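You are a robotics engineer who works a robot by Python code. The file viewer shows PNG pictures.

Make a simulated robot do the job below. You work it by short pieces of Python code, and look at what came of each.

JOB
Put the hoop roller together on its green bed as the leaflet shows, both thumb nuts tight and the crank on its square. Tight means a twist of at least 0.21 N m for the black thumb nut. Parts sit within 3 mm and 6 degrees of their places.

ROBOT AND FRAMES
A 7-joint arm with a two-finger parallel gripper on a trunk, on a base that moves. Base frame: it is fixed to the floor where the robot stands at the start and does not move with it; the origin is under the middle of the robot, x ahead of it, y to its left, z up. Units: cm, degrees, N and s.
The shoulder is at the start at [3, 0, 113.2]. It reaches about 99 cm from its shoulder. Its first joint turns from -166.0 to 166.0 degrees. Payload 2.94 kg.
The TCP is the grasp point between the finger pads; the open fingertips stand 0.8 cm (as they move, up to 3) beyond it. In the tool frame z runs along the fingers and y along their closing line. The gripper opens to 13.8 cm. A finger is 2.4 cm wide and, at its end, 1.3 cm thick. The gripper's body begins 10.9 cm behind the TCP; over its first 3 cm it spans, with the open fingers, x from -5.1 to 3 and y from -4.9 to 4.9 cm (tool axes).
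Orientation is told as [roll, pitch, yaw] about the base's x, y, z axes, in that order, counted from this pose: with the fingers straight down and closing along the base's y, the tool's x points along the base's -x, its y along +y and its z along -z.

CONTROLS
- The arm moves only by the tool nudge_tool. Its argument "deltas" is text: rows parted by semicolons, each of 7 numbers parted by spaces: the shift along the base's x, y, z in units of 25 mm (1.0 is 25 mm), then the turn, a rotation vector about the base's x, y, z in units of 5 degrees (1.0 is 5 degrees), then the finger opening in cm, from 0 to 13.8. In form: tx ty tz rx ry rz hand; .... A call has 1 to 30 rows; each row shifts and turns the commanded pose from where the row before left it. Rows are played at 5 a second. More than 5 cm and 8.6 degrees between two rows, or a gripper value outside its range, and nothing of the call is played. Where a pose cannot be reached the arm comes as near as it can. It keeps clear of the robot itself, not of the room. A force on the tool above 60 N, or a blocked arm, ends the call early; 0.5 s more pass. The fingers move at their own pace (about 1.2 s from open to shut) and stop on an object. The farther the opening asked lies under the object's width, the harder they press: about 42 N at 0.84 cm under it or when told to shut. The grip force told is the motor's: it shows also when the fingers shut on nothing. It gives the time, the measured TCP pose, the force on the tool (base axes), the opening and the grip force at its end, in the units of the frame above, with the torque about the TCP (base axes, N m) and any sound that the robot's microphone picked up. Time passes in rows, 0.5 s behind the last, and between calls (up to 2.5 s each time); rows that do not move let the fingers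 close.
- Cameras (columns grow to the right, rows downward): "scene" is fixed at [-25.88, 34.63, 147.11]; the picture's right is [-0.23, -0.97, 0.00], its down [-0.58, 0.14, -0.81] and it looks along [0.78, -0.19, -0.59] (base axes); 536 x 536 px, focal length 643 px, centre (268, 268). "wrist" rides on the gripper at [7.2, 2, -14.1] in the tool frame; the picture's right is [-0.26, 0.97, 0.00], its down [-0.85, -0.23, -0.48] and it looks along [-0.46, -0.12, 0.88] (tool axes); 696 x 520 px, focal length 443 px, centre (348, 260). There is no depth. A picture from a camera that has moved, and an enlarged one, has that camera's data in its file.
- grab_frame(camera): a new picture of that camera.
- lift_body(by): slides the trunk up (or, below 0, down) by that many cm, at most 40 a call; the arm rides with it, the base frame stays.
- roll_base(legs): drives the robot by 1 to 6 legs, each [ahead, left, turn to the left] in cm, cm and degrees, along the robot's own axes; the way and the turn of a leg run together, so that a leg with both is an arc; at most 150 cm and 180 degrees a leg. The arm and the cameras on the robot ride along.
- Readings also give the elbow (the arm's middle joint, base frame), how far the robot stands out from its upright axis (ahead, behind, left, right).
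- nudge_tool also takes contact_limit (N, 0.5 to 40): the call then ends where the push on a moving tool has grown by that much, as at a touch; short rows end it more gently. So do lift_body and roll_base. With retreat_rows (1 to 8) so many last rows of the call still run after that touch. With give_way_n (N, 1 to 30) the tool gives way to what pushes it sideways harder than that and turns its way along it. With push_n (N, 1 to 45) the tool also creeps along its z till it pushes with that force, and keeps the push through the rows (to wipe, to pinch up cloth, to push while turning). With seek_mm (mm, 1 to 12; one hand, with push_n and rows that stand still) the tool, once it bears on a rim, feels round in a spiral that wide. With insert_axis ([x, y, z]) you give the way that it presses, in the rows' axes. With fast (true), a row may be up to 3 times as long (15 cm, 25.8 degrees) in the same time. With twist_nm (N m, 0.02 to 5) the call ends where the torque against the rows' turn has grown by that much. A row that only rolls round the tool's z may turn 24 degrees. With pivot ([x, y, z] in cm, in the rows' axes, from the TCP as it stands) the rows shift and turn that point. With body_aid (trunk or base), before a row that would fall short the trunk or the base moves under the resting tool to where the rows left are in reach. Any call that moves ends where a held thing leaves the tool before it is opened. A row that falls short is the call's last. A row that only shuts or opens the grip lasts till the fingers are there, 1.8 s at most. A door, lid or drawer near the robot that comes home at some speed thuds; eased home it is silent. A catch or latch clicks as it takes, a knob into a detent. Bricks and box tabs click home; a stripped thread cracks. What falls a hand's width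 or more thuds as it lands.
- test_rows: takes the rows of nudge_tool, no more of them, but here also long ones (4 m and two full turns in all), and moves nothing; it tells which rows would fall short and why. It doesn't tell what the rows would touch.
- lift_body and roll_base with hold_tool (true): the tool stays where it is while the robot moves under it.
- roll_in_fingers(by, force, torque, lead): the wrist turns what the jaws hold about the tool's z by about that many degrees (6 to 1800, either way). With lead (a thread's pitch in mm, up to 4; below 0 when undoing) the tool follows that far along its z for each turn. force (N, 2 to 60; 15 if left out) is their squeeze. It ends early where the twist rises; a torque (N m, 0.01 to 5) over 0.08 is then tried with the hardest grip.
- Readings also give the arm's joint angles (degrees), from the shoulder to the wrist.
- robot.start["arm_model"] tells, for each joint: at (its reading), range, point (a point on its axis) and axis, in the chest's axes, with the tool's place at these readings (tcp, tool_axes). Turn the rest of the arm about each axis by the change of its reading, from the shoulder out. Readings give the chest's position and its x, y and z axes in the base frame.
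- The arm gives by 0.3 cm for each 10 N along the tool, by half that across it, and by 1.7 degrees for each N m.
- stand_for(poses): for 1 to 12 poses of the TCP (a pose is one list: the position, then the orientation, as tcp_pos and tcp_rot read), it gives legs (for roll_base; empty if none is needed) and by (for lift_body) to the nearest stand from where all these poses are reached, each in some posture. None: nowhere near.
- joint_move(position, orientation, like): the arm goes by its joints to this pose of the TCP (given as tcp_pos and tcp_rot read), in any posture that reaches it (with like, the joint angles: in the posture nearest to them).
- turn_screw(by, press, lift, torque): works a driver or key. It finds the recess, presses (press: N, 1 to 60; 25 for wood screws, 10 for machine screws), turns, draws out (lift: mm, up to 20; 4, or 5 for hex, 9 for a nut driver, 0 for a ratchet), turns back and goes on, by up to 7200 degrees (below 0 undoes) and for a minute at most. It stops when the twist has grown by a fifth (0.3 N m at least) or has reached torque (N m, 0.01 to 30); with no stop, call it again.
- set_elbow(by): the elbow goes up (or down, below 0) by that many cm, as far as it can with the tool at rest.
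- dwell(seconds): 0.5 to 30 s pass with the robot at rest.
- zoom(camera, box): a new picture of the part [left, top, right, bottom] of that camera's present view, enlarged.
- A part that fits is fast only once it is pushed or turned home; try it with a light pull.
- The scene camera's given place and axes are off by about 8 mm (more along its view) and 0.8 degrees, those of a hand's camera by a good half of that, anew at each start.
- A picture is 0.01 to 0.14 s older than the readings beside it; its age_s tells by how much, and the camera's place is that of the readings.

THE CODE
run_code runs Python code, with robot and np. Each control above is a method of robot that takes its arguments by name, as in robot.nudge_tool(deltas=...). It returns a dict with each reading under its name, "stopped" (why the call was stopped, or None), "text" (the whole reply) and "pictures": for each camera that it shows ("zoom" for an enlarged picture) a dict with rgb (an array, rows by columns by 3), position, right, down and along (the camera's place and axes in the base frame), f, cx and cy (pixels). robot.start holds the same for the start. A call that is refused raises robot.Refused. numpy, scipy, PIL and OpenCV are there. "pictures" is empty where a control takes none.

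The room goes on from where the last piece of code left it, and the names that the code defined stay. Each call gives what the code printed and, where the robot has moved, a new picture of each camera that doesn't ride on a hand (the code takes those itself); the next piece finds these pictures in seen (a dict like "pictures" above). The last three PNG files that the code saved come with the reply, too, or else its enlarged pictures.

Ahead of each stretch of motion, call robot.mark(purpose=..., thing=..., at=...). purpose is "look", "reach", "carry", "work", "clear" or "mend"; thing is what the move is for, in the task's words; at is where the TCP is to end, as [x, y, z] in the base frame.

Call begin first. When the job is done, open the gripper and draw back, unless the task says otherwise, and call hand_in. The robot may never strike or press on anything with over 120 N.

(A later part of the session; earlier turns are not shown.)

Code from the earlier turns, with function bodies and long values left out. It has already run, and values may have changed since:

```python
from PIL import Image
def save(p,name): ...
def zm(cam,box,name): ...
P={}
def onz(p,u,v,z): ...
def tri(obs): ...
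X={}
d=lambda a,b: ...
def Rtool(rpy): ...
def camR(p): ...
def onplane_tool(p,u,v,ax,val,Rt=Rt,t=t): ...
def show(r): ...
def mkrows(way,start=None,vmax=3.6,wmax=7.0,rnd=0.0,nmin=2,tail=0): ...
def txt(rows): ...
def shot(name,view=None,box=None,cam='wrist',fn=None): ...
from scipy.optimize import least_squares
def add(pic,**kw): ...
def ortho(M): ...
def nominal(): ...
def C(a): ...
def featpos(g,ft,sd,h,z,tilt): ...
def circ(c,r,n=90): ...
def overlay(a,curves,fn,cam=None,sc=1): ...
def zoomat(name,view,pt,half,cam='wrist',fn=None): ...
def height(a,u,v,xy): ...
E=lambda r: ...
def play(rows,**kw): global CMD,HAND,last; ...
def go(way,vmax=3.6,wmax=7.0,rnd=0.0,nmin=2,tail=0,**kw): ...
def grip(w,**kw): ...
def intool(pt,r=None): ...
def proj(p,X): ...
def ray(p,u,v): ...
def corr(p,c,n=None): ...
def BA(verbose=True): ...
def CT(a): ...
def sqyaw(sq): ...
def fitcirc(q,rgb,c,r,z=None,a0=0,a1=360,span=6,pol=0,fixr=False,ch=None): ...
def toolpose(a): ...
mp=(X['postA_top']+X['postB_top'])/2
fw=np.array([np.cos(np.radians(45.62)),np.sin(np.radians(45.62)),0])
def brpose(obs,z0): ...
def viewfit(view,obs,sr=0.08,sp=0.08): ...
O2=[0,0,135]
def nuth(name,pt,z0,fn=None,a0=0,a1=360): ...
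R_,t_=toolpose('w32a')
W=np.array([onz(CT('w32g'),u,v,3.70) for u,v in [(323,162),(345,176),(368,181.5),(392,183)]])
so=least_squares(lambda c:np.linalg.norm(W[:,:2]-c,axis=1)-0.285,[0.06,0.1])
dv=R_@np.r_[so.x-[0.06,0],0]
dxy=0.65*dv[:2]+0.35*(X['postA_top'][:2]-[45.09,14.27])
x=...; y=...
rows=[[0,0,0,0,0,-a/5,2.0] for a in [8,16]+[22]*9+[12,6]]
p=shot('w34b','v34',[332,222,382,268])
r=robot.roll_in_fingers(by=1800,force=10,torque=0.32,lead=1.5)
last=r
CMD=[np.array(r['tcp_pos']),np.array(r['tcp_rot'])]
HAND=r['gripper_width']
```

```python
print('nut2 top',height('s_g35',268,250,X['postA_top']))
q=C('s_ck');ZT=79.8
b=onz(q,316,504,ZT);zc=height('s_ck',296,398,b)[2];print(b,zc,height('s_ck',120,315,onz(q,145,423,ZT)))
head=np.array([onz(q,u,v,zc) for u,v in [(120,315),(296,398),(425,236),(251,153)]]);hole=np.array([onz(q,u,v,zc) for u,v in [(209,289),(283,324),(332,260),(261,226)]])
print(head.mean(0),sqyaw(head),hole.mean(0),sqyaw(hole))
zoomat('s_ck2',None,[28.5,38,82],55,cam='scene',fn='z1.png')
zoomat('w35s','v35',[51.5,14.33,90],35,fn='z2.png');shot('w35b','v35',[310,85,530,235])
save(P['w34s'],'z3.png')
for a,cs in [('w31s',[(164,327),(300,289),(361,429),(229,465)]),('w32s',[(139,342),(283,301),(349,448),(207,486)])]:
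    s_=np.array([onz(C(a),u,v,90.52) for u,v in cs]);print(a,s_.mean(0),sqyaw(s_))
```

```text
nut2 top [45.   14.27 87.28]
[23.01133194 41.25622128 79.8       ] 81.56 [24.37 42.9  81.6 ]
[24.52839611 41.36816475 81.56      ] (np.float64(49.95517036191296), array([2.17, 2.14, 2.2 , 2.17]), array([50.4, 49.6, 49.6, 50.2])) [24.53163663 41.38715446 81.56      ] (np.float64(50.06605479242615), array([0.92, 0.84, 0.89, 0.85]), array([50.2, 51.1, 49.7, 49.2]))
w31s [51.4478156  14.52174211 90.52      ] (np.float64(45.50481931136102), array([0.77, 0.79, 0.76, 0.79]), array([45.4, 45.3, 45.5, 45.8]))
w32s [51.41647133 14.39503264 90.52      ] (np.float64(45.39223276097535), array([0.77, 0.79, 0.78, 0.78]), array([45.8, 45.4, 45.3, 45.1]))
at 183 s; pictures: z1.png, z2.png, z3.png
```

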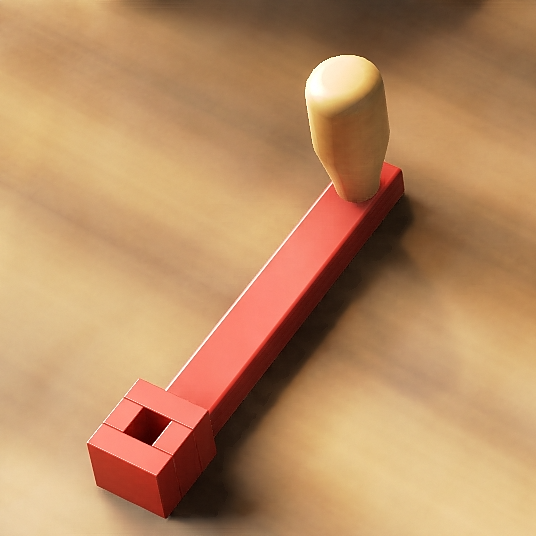

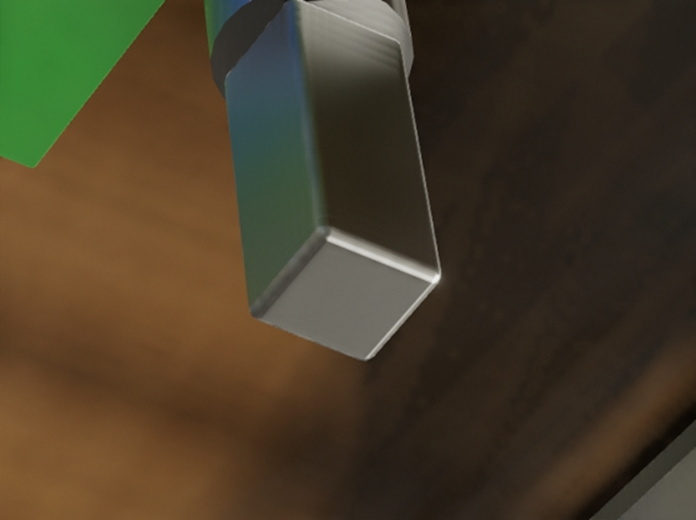

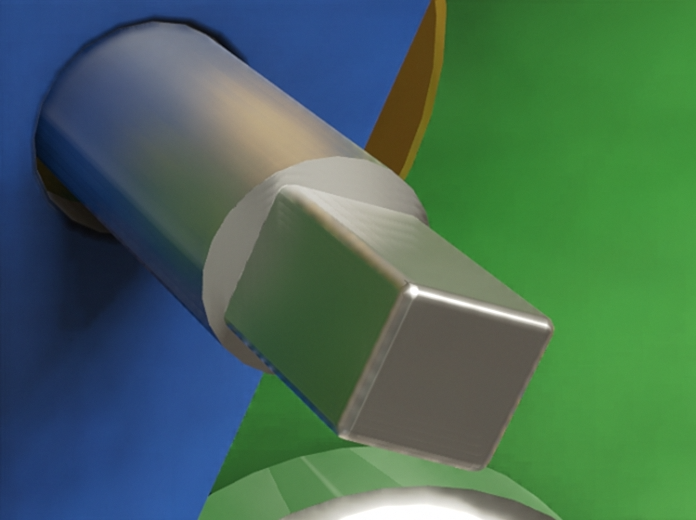

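```python
save(P['w34c'],'z1.png');save(P['w35b'],'z2.png')
for a,cs in [('w34s',[(408,283),(556,322),(484,471),(336,436)]),('w35s',[(326,227),(443,277),(368,361),(249,315)])]:
    s_=np.array([onz(C(a),u,v,90.52) for u,v in cs]);print(a,s_.mean(0),sqyaw(s_),proj(C(a),s_.mean(0)))
q=C('s_ck2');b=onz(q,405,194,ZT);za=height('s_ck2',402,169,b)[2];print('arm end',b,za)
e1,e2=onz(q,402,169,za),onz(q,166,390,za);e3=onz(q,333,183,za)
ax=(e3-e2)/np.linalg.norm(e3-e2);print(np.degrees(np.arctan2(ax[1],ax[0])),'width',np.cross(ax,e1-e2)[2],'len',(e1-head.mean(0))@ax)
hb=onz(q,358,188,za);print('handle',hb,(hb-head.mean(0))@ax,height('s_ck2',344,72,hb))
zoomat('s_sq2','v35',[51.5,14.33,89.5],14,cam='scene',fn='z3.png');
```

```text
w34s [51.50283687 14.4193868  90.52      ] (np.float64(45.92136961365318), array([0.76, 0.77, 0.77, 0.78]), array([45.4, 46.3, 46.4, 45.5])) [445.79355748 379.04828484]
w35s [51.16744072 14.35321039 90.52      ] (np.float64(44.86764710587269), array([0.76, 0.75, 0.76, 0.77]), array([43.9, 45.2, 45.6, 44.7])) [346.46364227 295.51103621]
arm end [31.94975259 34.11577238 79.8       ] 80.85
-40.15116303240581 width -1.4286580547035008 len 10.353797732099608
handle [31.56293494 35.37032856 80.85      ] 9.244264312049383 [31.56 35.3  85.52]
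at 183 s; pictures: z1.png, z2.png, z3.png
```

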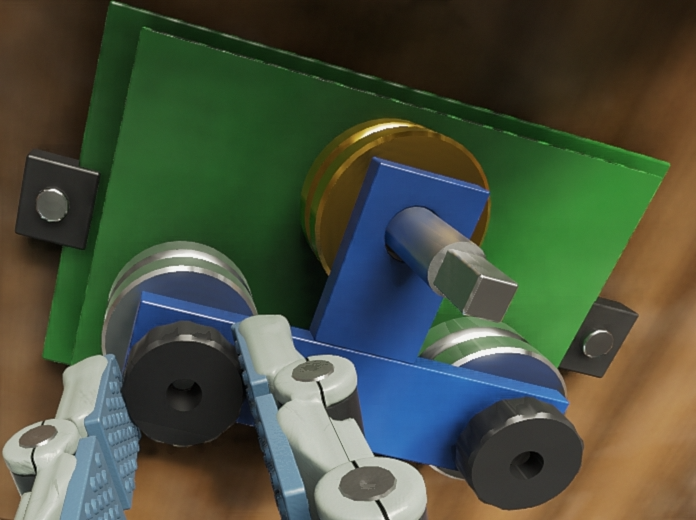

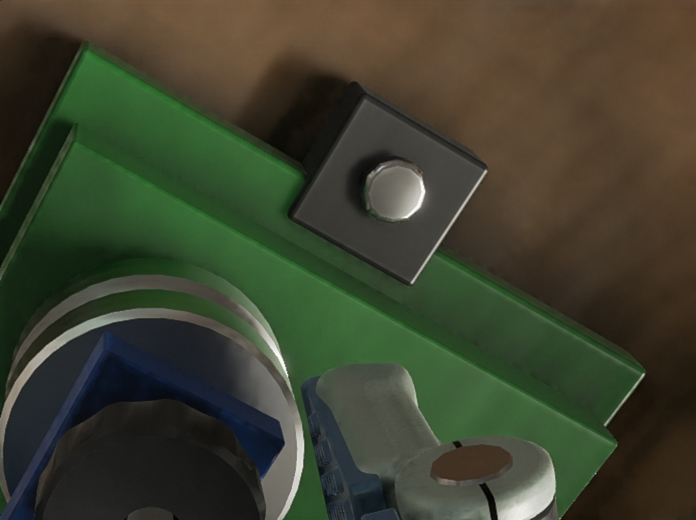

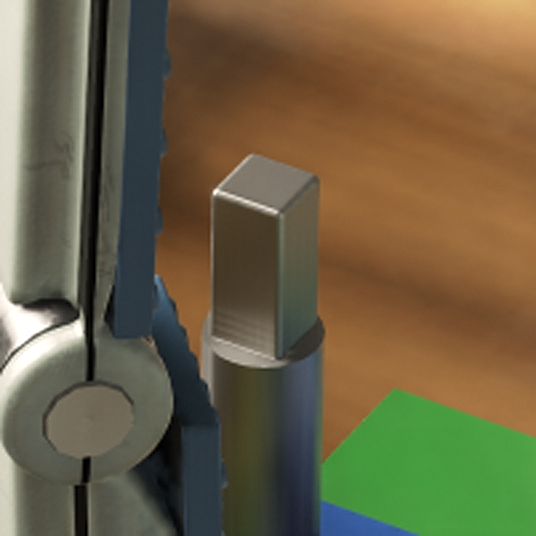

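```python
add('w34c',clampA=(51.5,204.5),clampB=(599,344.5),bedc2=(142,29),bedc3=(663,177),nutA=(184,395.5),nutB=(527.5,465.5));add('w34s',sqtop=(446,379))
add('w35b',clampA=(395,192),bedc1=(75,137),bedc2=(618,442));add('w35s',sqtop=(346.5,295.5),bedc3=(35,167));add('s_sq2',sqtop=(266,184.5),bedc3=(397,388))
add('s_g35',nutA=(268,250));add('s_g28',nutB=(268,268));add('w35',nutA=(357.5,247.5))
BA(['postA_top','postB_top','hole','sqtop','nutA','nutB'])
hc=onz(C('s_ck'),*proj(C('s_ck'),hole.mean(0)),81.58)
hc=np.mean([onz(C('s_ck'),u,v,81.58) for u,v in [(209,289),(283,324),(332,260),(261,226)]],0)
O4=[0,0,-40];ax=np.array([np.cos(np.radians(-40)),np.sin(np.radians(-40)),0]);gp=hc+3.8*ax;x,y,_=gp;c=CMD[0];print(hc,gp)
way=[([c[0],c[1],93.5],[0,0,-3],4.5),([x+4,y-5.5,92.5],[0,0,-35],3.0),([x,y,89.5],O4,2.9),([x,y,84.6],O4,2.9)]
print(robot.test_rows(deltas=txt(mkrows(way,start=(CMD[0],CMD[1],HAND),rnd=2.0)))['text'])
robot.mark(purpose='reach',thing='red crank',at=[x,y,83.1])
r=go(way,rnd=2.0,vmax=3.2)
shot('w36','v36',fn='w.png')
zoomat('w36a','v36',hc,60,fn='z1.png');
```

```text
w [-0.01  0.42 -0.11 -0.55 -0.68  0.1   0.4  -0.13] +- [0.05 0.05 0.03 0.01 0.07 0.14 0.2  0.22]
s [-0.19 -1.   -0.06 -0.4  -0.8  -1.42 -0.56 -0.08] +- [0.06 0.06 0.04 0.1  0.16 0.51 0.49 1.42]
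g [[1.18, -0.01, 0.0], [1.15, 0.15, 3.17], [1.15, 0.25, 7.15], [1.27, 1.41, 3.46], [1.26, 1.52, 7.46], [-2.07, 4.89, -12.09], [2.12, 4.88, -12.08], [-2.02, 4.95, -16.29], [2.12, 4.87, -16.24]] {'v0': (13.8, [0.8, 0.002]), 'v1': (10.39, [2.137, -0.001]), 'v2': (6.28, [2.86, -0.001])}
worst [(6.2, 'nutA', 'w34c'), (3.8, 'k2', 's_g1'), (3.6, 'k1', 's_g0'), (3.3, 'tipF', 'w0fl'), (3.3, 'p1F', 'w2fl'), (3.2, 'sc0', 's_g1'), (3.2, 'p1B', 'w1fr'), (3.2, 'k1', 's_g1')] median 0.8
{'v0': [0.06, -0.04, -0.02, 0.03, 0.02, 0.03], 'v1': [-0.03, 0.03, 0.02, -0.02, -0.01, 0.01], 'v11': [0.07, -0.01, 0.09, 0.11, 0.13, -0.05], 'v12': [-0.03, 0.05, 0.0, -0.06, -0.04, -0.04], 'v15': [0.05, -0.08, -0.1, 0.07, 0.01, -0.01], 'v2': [0.04, 0.03, -0.03, -0.02, 0.04, -0.01], 'v20': [-0.08, -0.04, -0.01, 0.01, -0.04, 0.06], 'v23': [-0.01, 0.03, 0.02, -0.03, -0.0, -0.02], 'v25': [-0.08, 0.05, 0.02, -0.07, -0.06, -0.06], 'v3': [0.0, -0.02, -0.02, 0.02, -0.02, 0.03], 'v34': [0.04, 0.03, -0.04, -0.03, 0.01, 0.02], 'v35': [0.0, -0.03, 0.04, 0.18, 0.01, 0.02], 'v4': [0.03, -0.06, 0.0, 0.09, 0.05, -0.0], 'v6': [-0.01, -0.0, 0.13, -0.07, -0.02, 0.1], 'v7': [-0.02, 0.04, 0.0, -0.05, -0.02, -0.03], 'v8': [0.01, 0.04, 0.02, -0.04, 0.01, -0.0], 'v9': [-0.03, -0.03, -0.02, 0.04, -0.04, 0.0]}
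postA_top [45.   14.28 86.75] [0.02 0.02 0.15]
postB_top [51.58  7.84 86.73] [0.03 0.02 0.15]
hole [51.51 14.34 82.12] [0.03 0.02 0.15]
sqtop [51.5  14.37 90.4 ] [0.03 0.02 0.15]
nutA [44.95 14.26 87.3 ] [0.04 0.02 0.15]
nutB [51.57  7.83 87.25] [0.04 0.03 0.15]
[24.47203693 41.37229944 81.58      ] [27.38300581 38.92970652 81.58      ]
every row is in reach
{'time': 186.3, 'stopped': None, 'tcp_pos': [27.39, 38.97, 84.5], 'tcp_rot': [0.1, -0.1, -39.8], 'force': [0.8, 0.2, -0.8], 'torque': [-0.02, 0.0, -0.02], 'gripper_width': 2.91, 'grasp_force': 0.0, 'joint angles': [-60.7, 37.4, -3.3, 110.6, 3.5, 32.0, 94.9]}
  cmd [27.38 38.93 84.6 ] [  0.   0. -40.]
at 186 s; pictures: scene, w.png, z1.png
```

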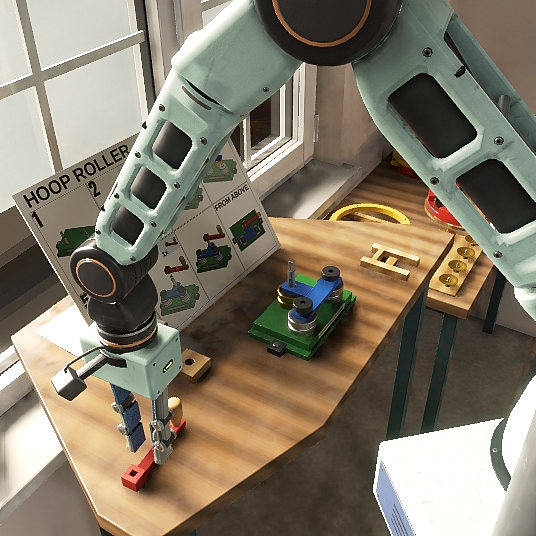

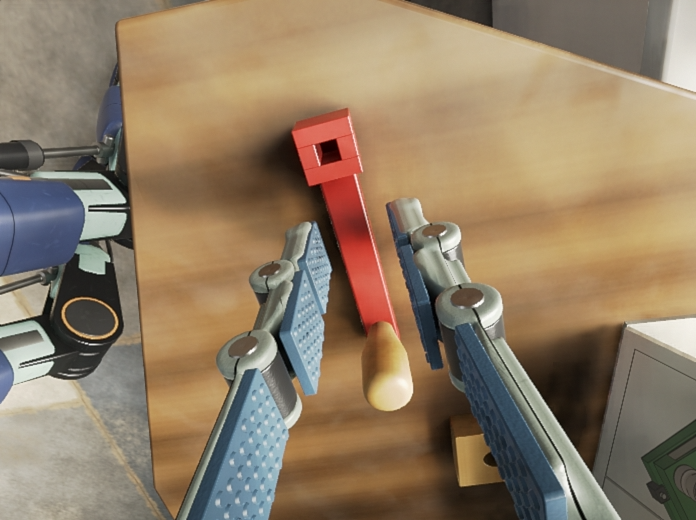

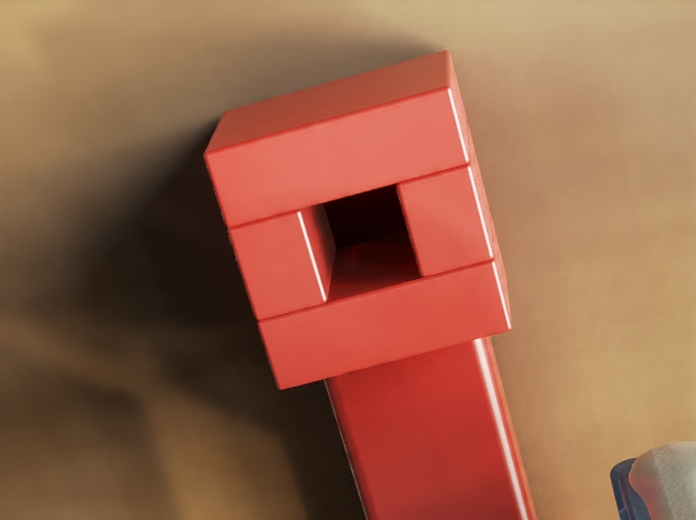

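```python
R_,t_=toolpose('w36a');zt=(t_[2]+last['tcp_pos'][2])/2-81.58
hd=np.array([onz(CT('w36a'),u,v,zt) for u,v in [(204,154),(449,87),(509,330),(279,390)]]);print(t_,zt,hd.mean(0),sqyaw(hd))
print(tri([(C('w36a'),361,245),(C('s_ck'),272,275)]))
ly=np.array([-ax[1],ax[0],0])
tgt=CMD[0]+ly*hd.mean(0)[1]-[0,0,zt-1.55];print(tgt)
if abs(hd.mean(0)[1])<0.4:
    r=go([(tgt,O4,2.9)],vmax=0.6,contact_limit=5)
    if r['stopped']: CMD=[np.array([tgt[0],tgt[1],r['tcp_pos'][2]]),np.array(O4)]
    r=grip(0.0)
    shot('w37','v37',fn='w.png')
    zoomat('w37a','v37',hc,60,fn='z1.png');
    zoomat('s_g37','v37',gp,45,cam='scene',fn='z2.png');
```

```text
[27.5106139  39.2785773  84.62938871] 2.9846943562572363 [ 3.78028095 -0.17694304  2.98469436] (np.float64(0.18526406552980249), array([2.16, 2.17, 2.15, 2.17]), array([ 0.1,  0.6, 89.9,  0.2]))
(array([24.56800877, 41.43694016, 81.38998554]), [0.06, 0.06])
[27.26926902 38.79416029 83.16530564]
{'time': 187.6, 'stopped': None, 'tcp_pos': [27.44, 38.9, 83.11], 'tcp_rot': [0.1, -0.1, -39.8], 'force': [0.4, 0.6, -0.3], 'torque': [0.0, 0.01, -0.01], 'gripper_width': 2.91, 'grasp_force': 0.0, 'joint angles': [-60.5, 39.1, -3.1, 110.8, 3.7, 30.1, 94.6]}
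  cmd [27.27 38.79 83.17] [  0.   0. -40.]
{'time': 188.4, 'stopped': None, 'tcp_pos': [27.44, 38.89, 83.12], 'tcp_rot': [0.1, -0.1, -39.8], 'force': [-0.1, -0.8, -0.5], 'torque': [-0.01, 0.03, -0.03], 'gripper_width': 1.59, 'grasp_force': 41.6, 'joint angles': [-60.5, 39.1, -3.1, 110.8, 3.8, 30.1, 94.6]}
  cmd [27.27 38.79 83.17] [  0.   0. -40.]
   ['mean force: [-0.15, 0.11, 0.24]']
at 188 s; pictures: scene, w.png, z1.png, z2.png
```

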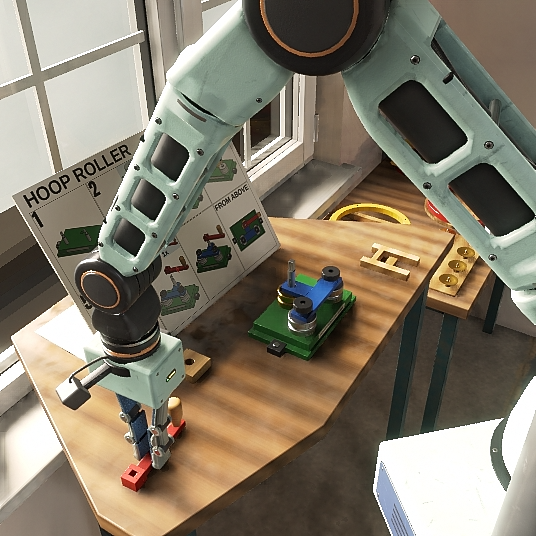

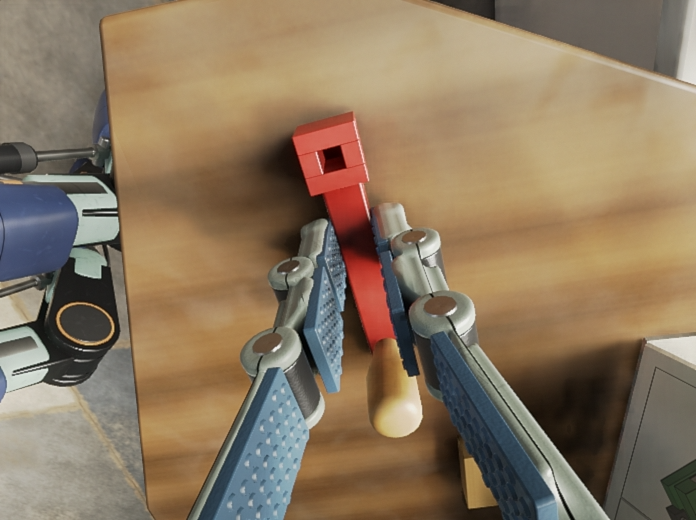

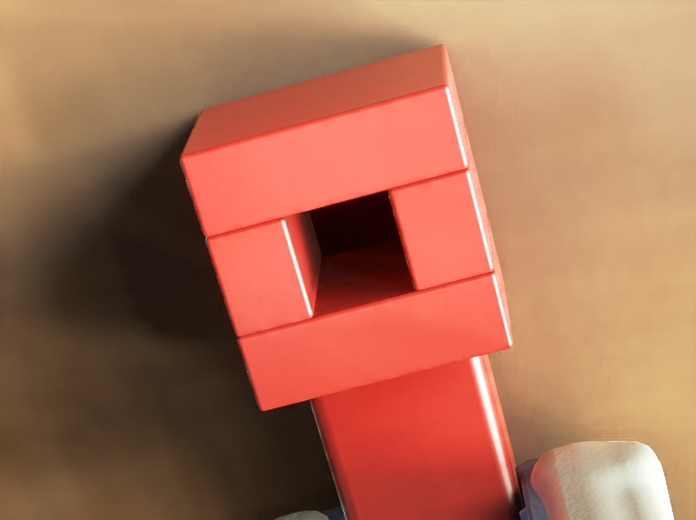

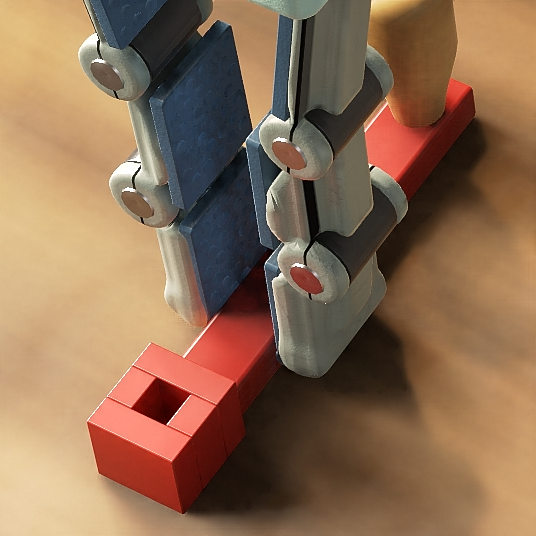

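```python
HZ=1.62
hd=np.array([onz(CT('w37a'),u,v,HZ) for u,v in [(180,158),(446,85),(511,348),(260,412)]]);print(hd.mean(0),sqyaw(hd))
O5=[0,0,-44.6];off=Rtool(O5)@hd.mean(0);x,y=X['sqtop'][:2]-off[:2];c=CMD[0];print(x,y)
robot.mark(purpose='carry',thing='red crank',at=[x,y,92.1])
r=go([([c[0],c[1],88.5],O4,0),([c[0]+7,c[1]-7,95.6],[0,0,-41.5],0),([x-2.5,y+2.5,95.6],O5,0),([x,y,94.5],O5,0)],rnd=2.2,vmax=3.2)
shot('w38','v38',fn='w.png')
shot('w38a','v38',[280,105,380,205],fn='z1.png')
zoomat('s_g38','v38',X['sqtop']+[0,0,0.6],22,cam='scene',fn='z2.png');
```

```text
[3.82803497 0.01148326 1.62      ] (np.float64(0.18562840436839317), array([2.17, 2.19, 2.17, 2.19]), array([90. ,  0.3,  0.1,  0.4]))
54.213789074287604 11.673487140185916
{'time': 192.2, 'stopped': None, 'tcp_pos': [54.19, 11.78, 94.5], 'tcp_rot': [0.1, 0.0, -44.3], 'force': [0.5, -0.3, -1.3], 'torque': [0.08, 0.02, 0.02], 'gripper_width': 1.59, 'grasp_force': 41.6, 'joint angles': [-20.4, 34.7, -10.2, 94.4, 7.4, 51.5, 51.7]}
  cmd [54.21 11.67 94.5 ] [  0.    0.  -44.6]
at 192 s; pictures: scene, w.png, z1.png, z2.png
```

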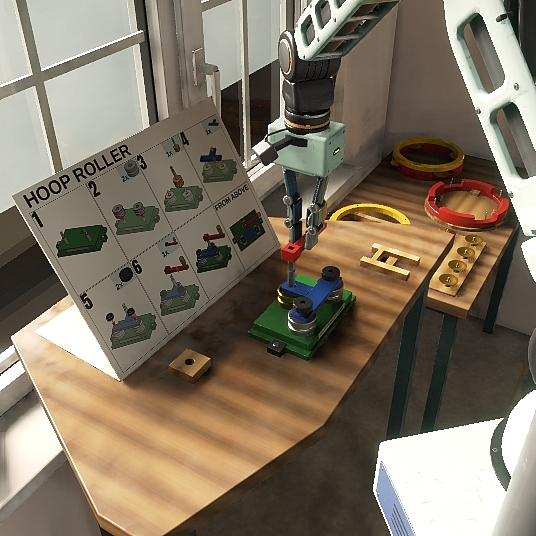

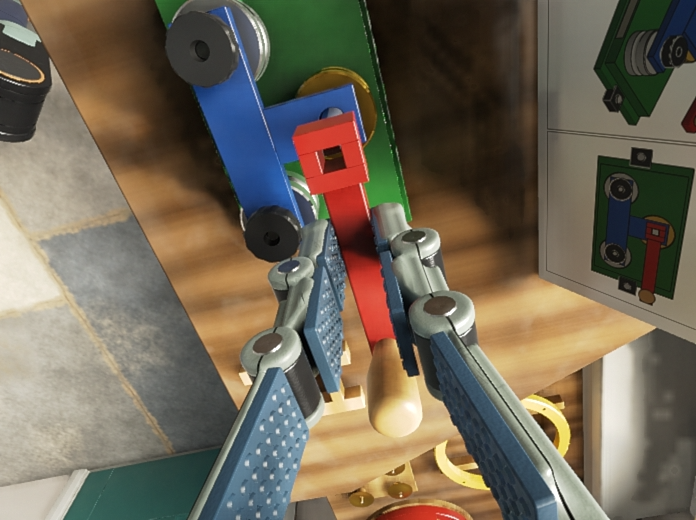

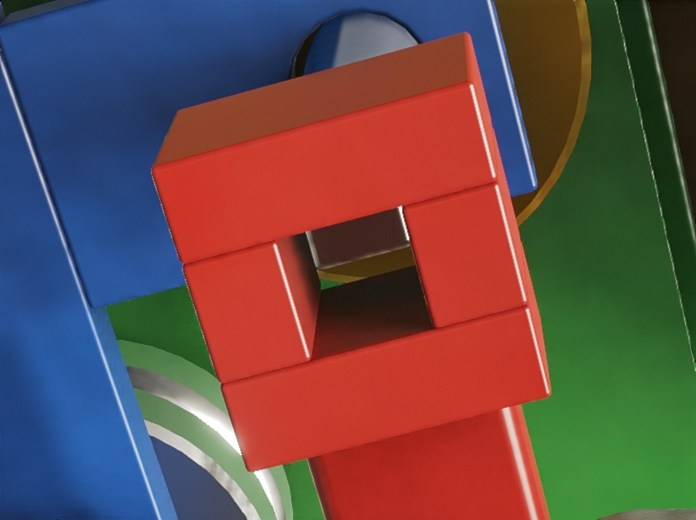

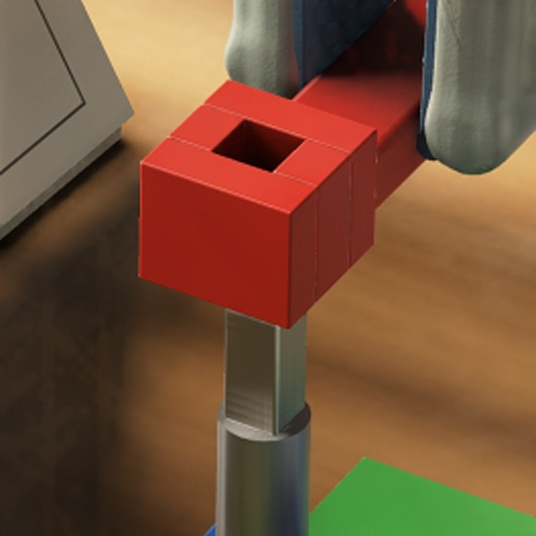

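```python
shot('w38b','v38',[312,138,352,178])
hd=np.array([onz(CT('w38a'),u,v,HZ) for u,v in [(151,169),(472,83),(549,398),(248,472)]]);hm=hd.mean(0);print(hm,sqyaw(hd))
q=C('s_g38')
for z in (92.8,92.9,93.0): print(z,np.mean([onz(q,u,v,z) for u,v in [(140,162),(290,212),(377,129),(228,79)]],0))
print('shoulder',height('s_g38',264,415,X['sqtop']))
R_,t_=viewfit('v38',[('w38','nutB',271,238.5),('w38',np.r_[X['postA_top'][:2],87.27],199.5,50.5)])
print('hole world',t_+R_@hm)
zs=t_[2]-X['sqtop'][2]
a_,b_=onz(CT('w38a'),314,269.5,zs),onz(CT('w38a'),412,245,zs);print(zs,a_,b_,'centre',(a_+b_)/2+[0.39,0,0])
print('hole bottom corner',onz(CT('w38a'),321,289,HZ+1.78)-hm)
def sqr(c,h,n=8):
    s=np.linspace(-h,h,n);return np.array(c)+np.r_[[[a,h,0] for a in s],[[a,-h,0] for a in s],[[h,a,0] for a in s],[[-h,a,0] for a in s]]
overlay('w38b',[sqr(hm,.435),sqr([hm[0],hm[1],HZ+1.78],.435),sqr([hm[0],hm[1],zs],.395)],'z1.png',cam=CT('w38b'))
```

```text
[3.82657732 0.01857255 1.62      ] (np.float64(0.36451688426863155), array([2.18, 2.19, 2.17, 2.17]), array([0.3, 0.4, 0.6, 0.1]))
92.8 [51.59209721 14.47232679 92.8       ]
92.9 [51.45223314 14.50943493 92.9       ]
93.0 [51.31236907 14.54654307 93.        ]
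shoulder [51.5  14.37 88.62]
viewfit [-0.03  0.01  0.02 -0.02 -0.09  0.02] maxres 1.2 tcp [54.26 11.83 94.5 ] [  0.04  -0.09 -44.3 ]
hole world [51.5374228  14.51029592 92.87578167]
4.098148302673437 [ 3.37878071 -0.5135915   4.0981483 ] [3.36678946 0.27532911 4.0981483 ] centre [ 3.76278509 -0.1191312   4.0981483 ]
hole bottom corner [-0.42734068 -0.43987671  1.78      ]
at 192 s; pictures: z1.png
```

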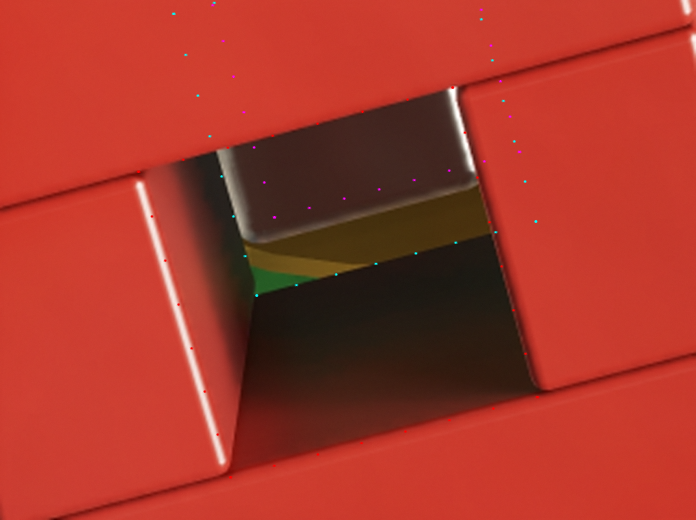

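```python
O5=[0,0,-44.9];dv=Rtool([0,0,-44.6])@hm-Rtool(O5)@hm
x,y=CMD[0][:2]+[-0.05,-0.143]+dv[:2]
r=go([([x,y,94.05],O5,0)],vmax=0.4)
shot('w39b','v39',[312,138,352,178]);shot('w39','v39')
zs=last['tcp_pos'][2]-X['sqtop'][2]
overlay('w39b',[sqr(hm,.435),sqr([hm[0],hm[1],HZ+1.78],.435),sqr([hm[0],hm[1],zs],.395)],'z1.png',cam=CT('w39b'))
zoomat('s_g39','v39',X['sqtop']+[0,0,0.6],22,cam='scene',fn='z2.png');
```

```text
{'time': 193.1, 'stopped': None, 'tcp_pos': [54.19, 11.58, 94.06], 'tcp_rot': [0.0, 0.0, -44.9], 'force': [-0.3, -0.2, -1.2], 'torque': [0.01, 0.02, 0.0], 'gripper_width': 1.59, 'grasp_force': 42.0, 'joint angles': [-20.3, 35.0, -10.3, 94.6, 7.5, 51.0, 52.0]}
  cmd [54.15 11.52 94.05] [  0.    0.  -44.9]
at 193 s; pictures: scene, z1.png, z2.png
```

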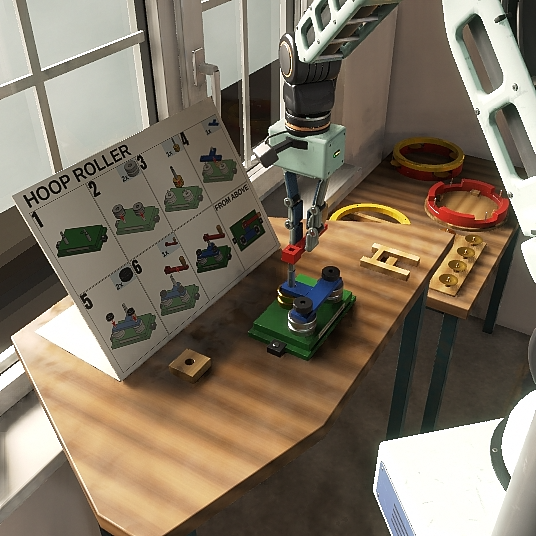

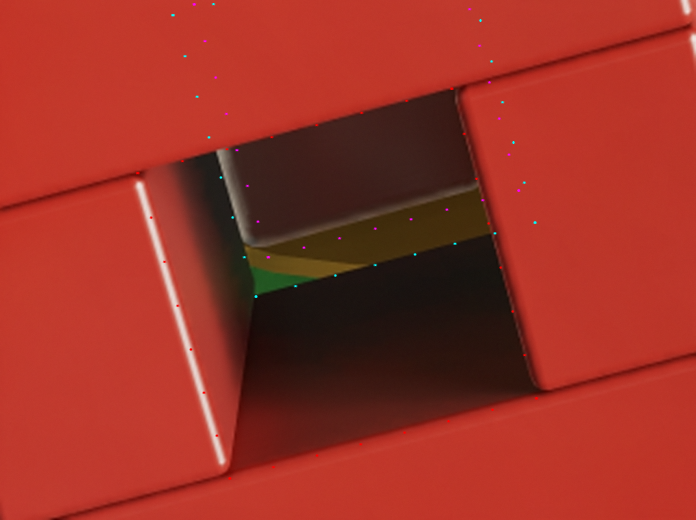

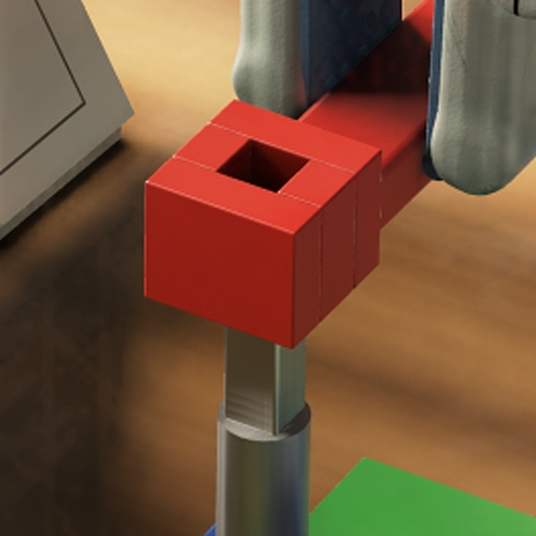

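```python
e=onz(CT('w39b'),247,250,zs)-[hm[0]-.395,hm[1]-.395,zs];dv=Rtool(O5)@e;print(e,dv)
x,y=CMD[0][:2]+dv[:2]
r=go([([x,y,93.97],O5,0),([x,y,91.9],O5,0)],vmax=0.22,contact_limit=4)
shot('w40b','v40',[312,138,352,178]);shot('w40','v40',fn='w.png')
zs=last['tcp_pos'][2]-X['sqtop'][2]
overlay('w40b',[sqr(hm,.435),sqr([hm[0],hm[1],HZ+1.78],.435),sqr([hm[0],hm[1],zs],.395)],'z1.png',cam=CT('w40b'))
zoomat('s_g40','v40',X['sqtop']+[0,0,0.0],25,cam='scene',fn='z2.png');
```

```text
[ 0.03801219 -0.05654066  0.        ] [-0.066836   -0.01321828  0.        ]
{'time': 195.8, 'stopped': None, 'tcp_pos': [54.29, 11.46, 92.01], 'tcp_rot': [0.0, 0.1, -44.8], 'force': [-0.4, 0.3, 3.1], 'torque': [0.1, 0.11, -0.01], 'gripper_width': 1.59, 'grasp_force': 41.9, 'joint angles': [-19.9, 36.8, -9.9, 95.4, 8.1, 48.5, 51.5]}
  cmd [54.08 11.5  91.9 ] [  0.    0.  -44.9]
at 196 s; pictures: scene, w.png, z1.png, z2.png
```

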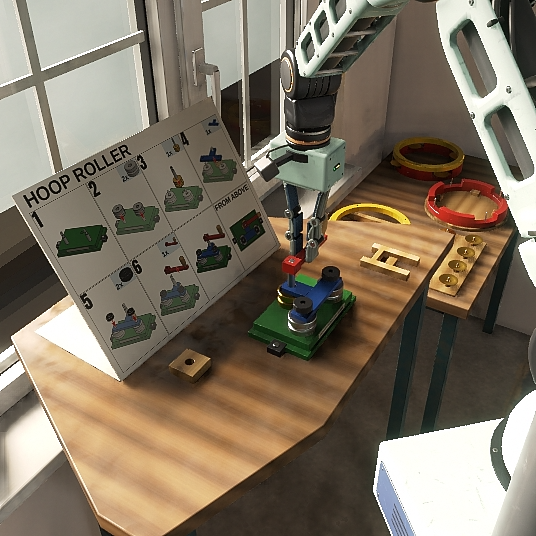

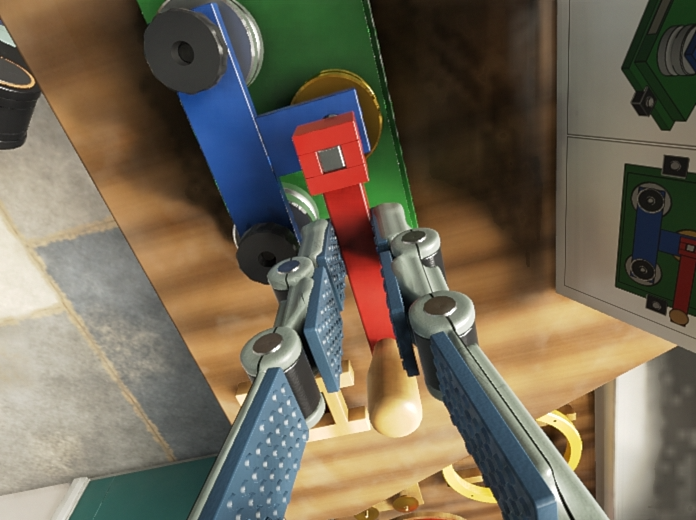

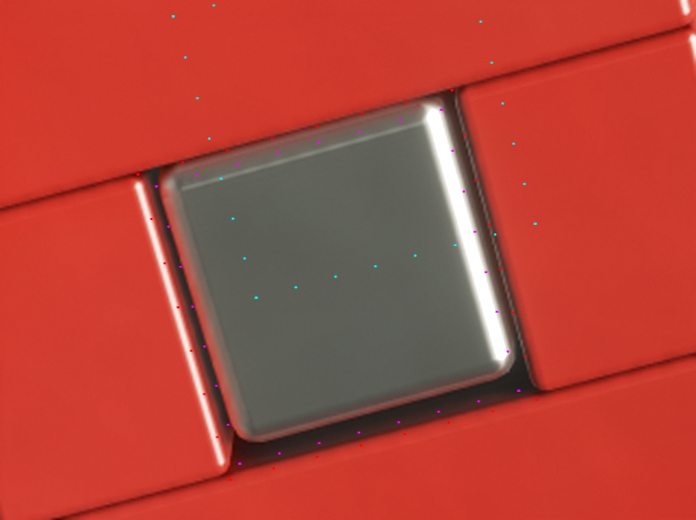

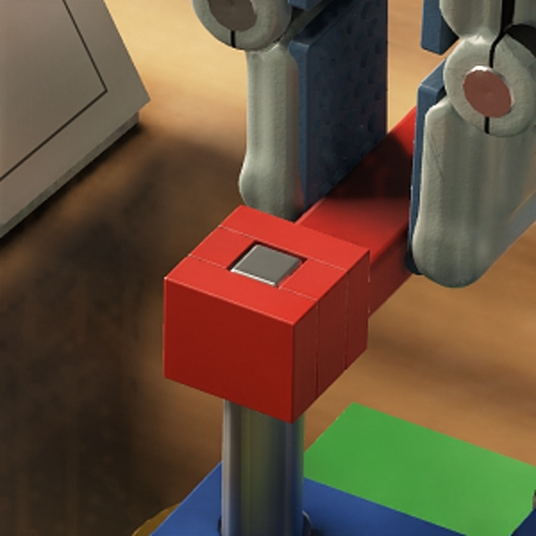

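```python
c=CMD[0];end=[c[0]-7,c[1]-10,108]
robot.mark(purpose='clear',thing='red crank',at=end)
r=grip(4.5)
r=go([([c[0],c[1],101],O5,6.0),(end,O5,9.0)],rnd=2.5,vmax=3.2)
shot('w41','v41',fn='w.png')
zoomat('s_f','v41',mp+fw*2+[0,0,0],68,cam='scene',fn='z2.png')
zoomat('w41a','v41',mp+fw*2+[0,0,0],130,fn='z1.png');
```

```text
{'time': 196.6, 'stopped': None, 'tcp_pos': [54.14, 11.57, 91.92], 'tcp_rot': [0.0, 0.2, -44.8], 'force': [0.3, -0.3, -0.6], 'torque': [-0.01, 0.0, 0.0], 'gripper_width': 4.51, 'grasp_force': 0.0, 'joint angles': [-19.8, 37.0, -9.8, 95.4, 8.1, 48.4, 51.4]}
  cmd [54.08 11.5  91.9 ] [  0.    0.  -44.9]
   ['mean force: [0.19, -0.1, 0.71]']
{'time': 199.2, 'stopped': None, 'tcp_pos': [47.23, 1.38, 108.0], 'tcp_rot': [0.2, 0.0, -44.7], 'force': [-0.4, 0.4, -0.1], 'torque': [-0.01, 0.01, 0.04], 'gripper_width': 9.05, 'grasp_force': 0.0, 'joint angles': [-14.4, 12.9, -14.5, 103.6, 3.6, 63.8, 43.4]}
  cmd [ 47.08   1.5  108.  ] [  0.    0.  -44.9]
at 199 s; pictures: scene, w.png, z2.png, z1.png
```

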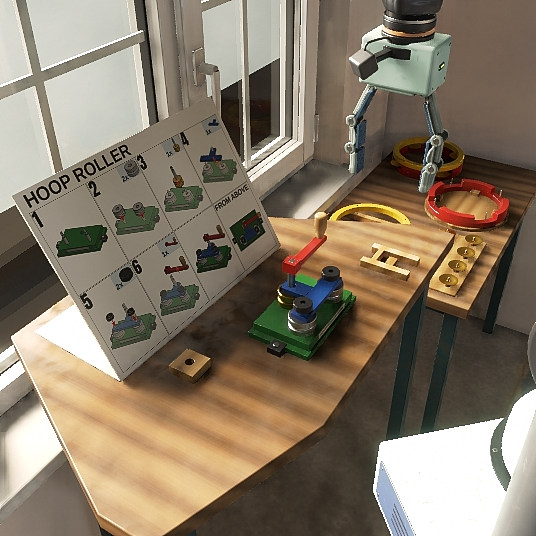

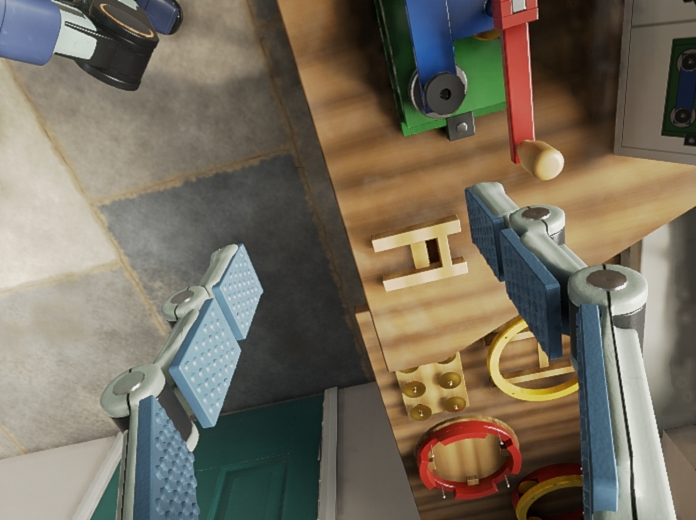

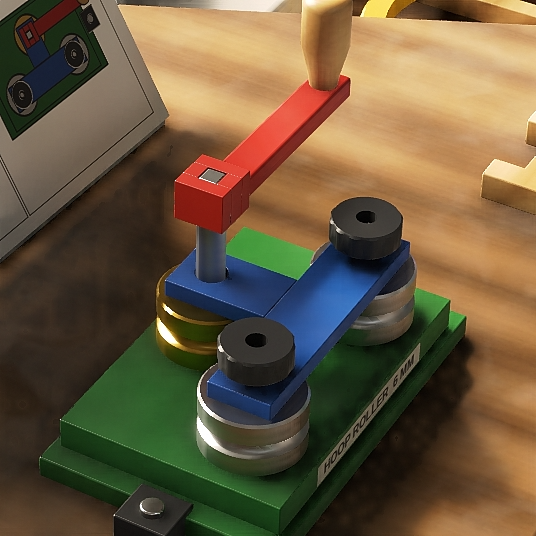

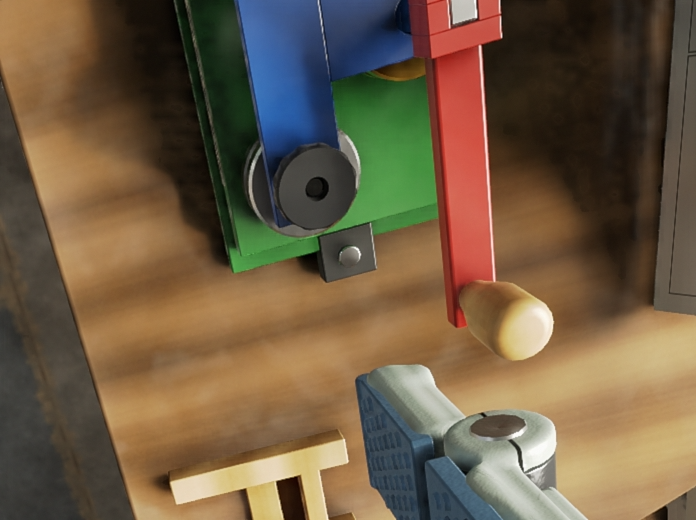

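```python
zoomat('s_f2',None,[55,11,90.5],40,cam='scene')
a5=np.array([np.cos(np.radians(-44.4)),np.sin(np.radians(-44.4)),0]);l5=np.array([-a5[1],a5[0],0]);s_=X['sqtop']
ideal=[s_+a*a5+b*l5 for a in(-1.1,1.1) for b in(-1.1,1.1)]+[s_+10.3*a5+b*l5-[0,0,z] for b in(-.8,.8) for z in(.78,1.78)]
overlay('s_f2',[np.array(ideal)],'z1.png',sc=2)
e_,res=tri([(C('s_f'),351,79),(C('w41a'),466,326)]);h_,res2=tri([(C('s_f'),249,172),(C('w41a'),431,35)])
v=e_-h_;print(e_,res,h_,res2,'along',v@a5,'side',v@l5-0.3,'drop',v[2]+0.78)
print(height('s_f',255.5,340.5,X['postA_top']),height('s_f',366.5,217.5,X['postB_top']))
```

```text
[58.4671346   6.71908032 89.40240554] [0.23, 0.23] [50.79977029 13.22922774 90.99793583] [0.17, 0.17] along 10.033033814640117 side 0.41325125759055686 drop -0.8155302883963043
[45.   14.29 87.24] [51.58  7.83 87.2 ]
at 199 s; pictures: z1.png
```

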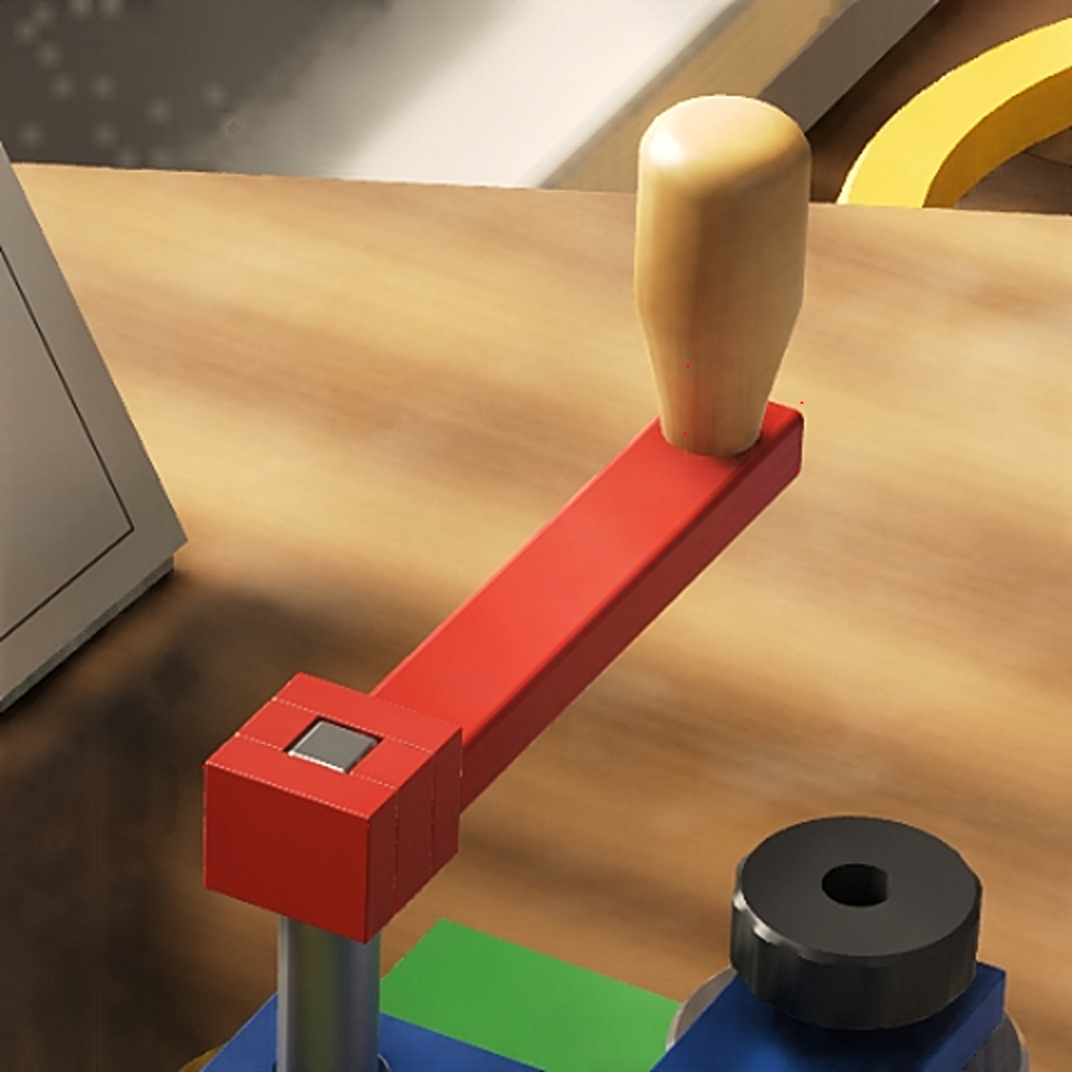

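```python
R_,t_=viewfit('v41',[('w41a','nutB',317,188.5),('w41a','clampB',350.5,256),('w41a','bedc4',241.5,257)])
shot('w41b','v41',[460,0,580,185])
overlay('w41b',[np.array(ideal[:4]),np.array(ideal[4:])],'z1.png',sc=2)
print(proj(C('w41b'),np.array(ideal))*2, P['w41b']['f'])
```

```text
viewfit [-0.07 -0.02 -0.04  0.05 -0.11  0.  ] maxres 1.4 tcp [ 47.19   1.58 107.95] [  0.11  -0.06 -44.75]
[[ 575.03992343  -58.36693921]
 [ 782.77538477 -121.59822754]
 [ 596.11052227  164.10454242]
 [ 796.42300802  105.27080056]
 [ 672.61428783  918.937096  ]
 [ 647.38762042  897.7012385 ]
 [ 796.54531024  887.02228335]
 [ 767.91959205  866.50525614]] 1244.4
at 199 s; pictures: z1.png
```

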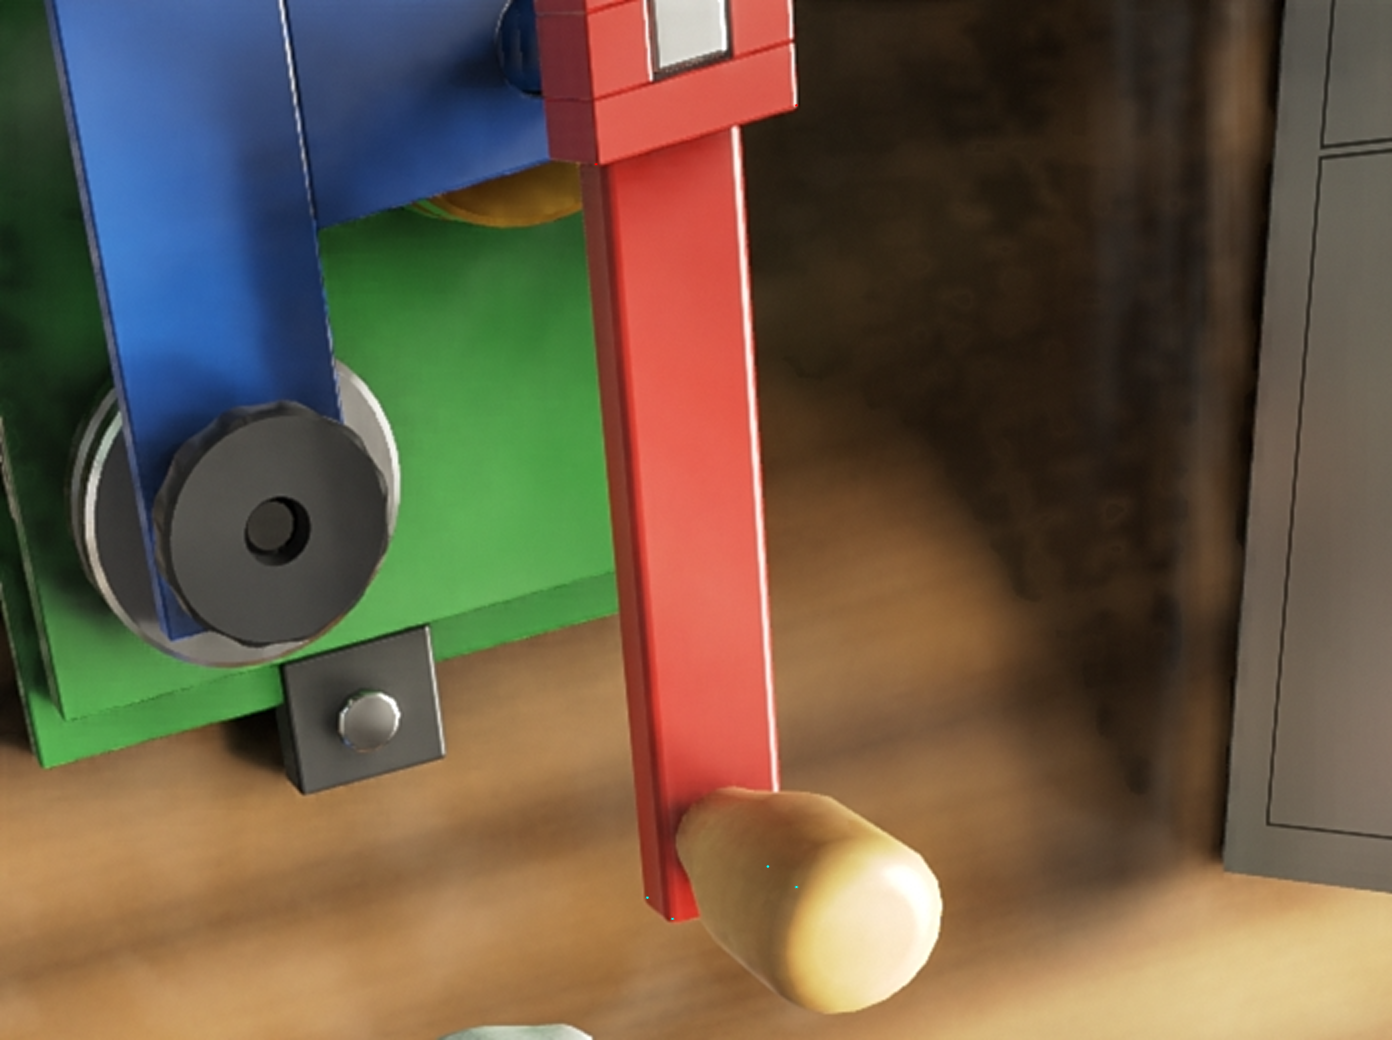

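Request:
hand_in()

```text
Handed in.
```

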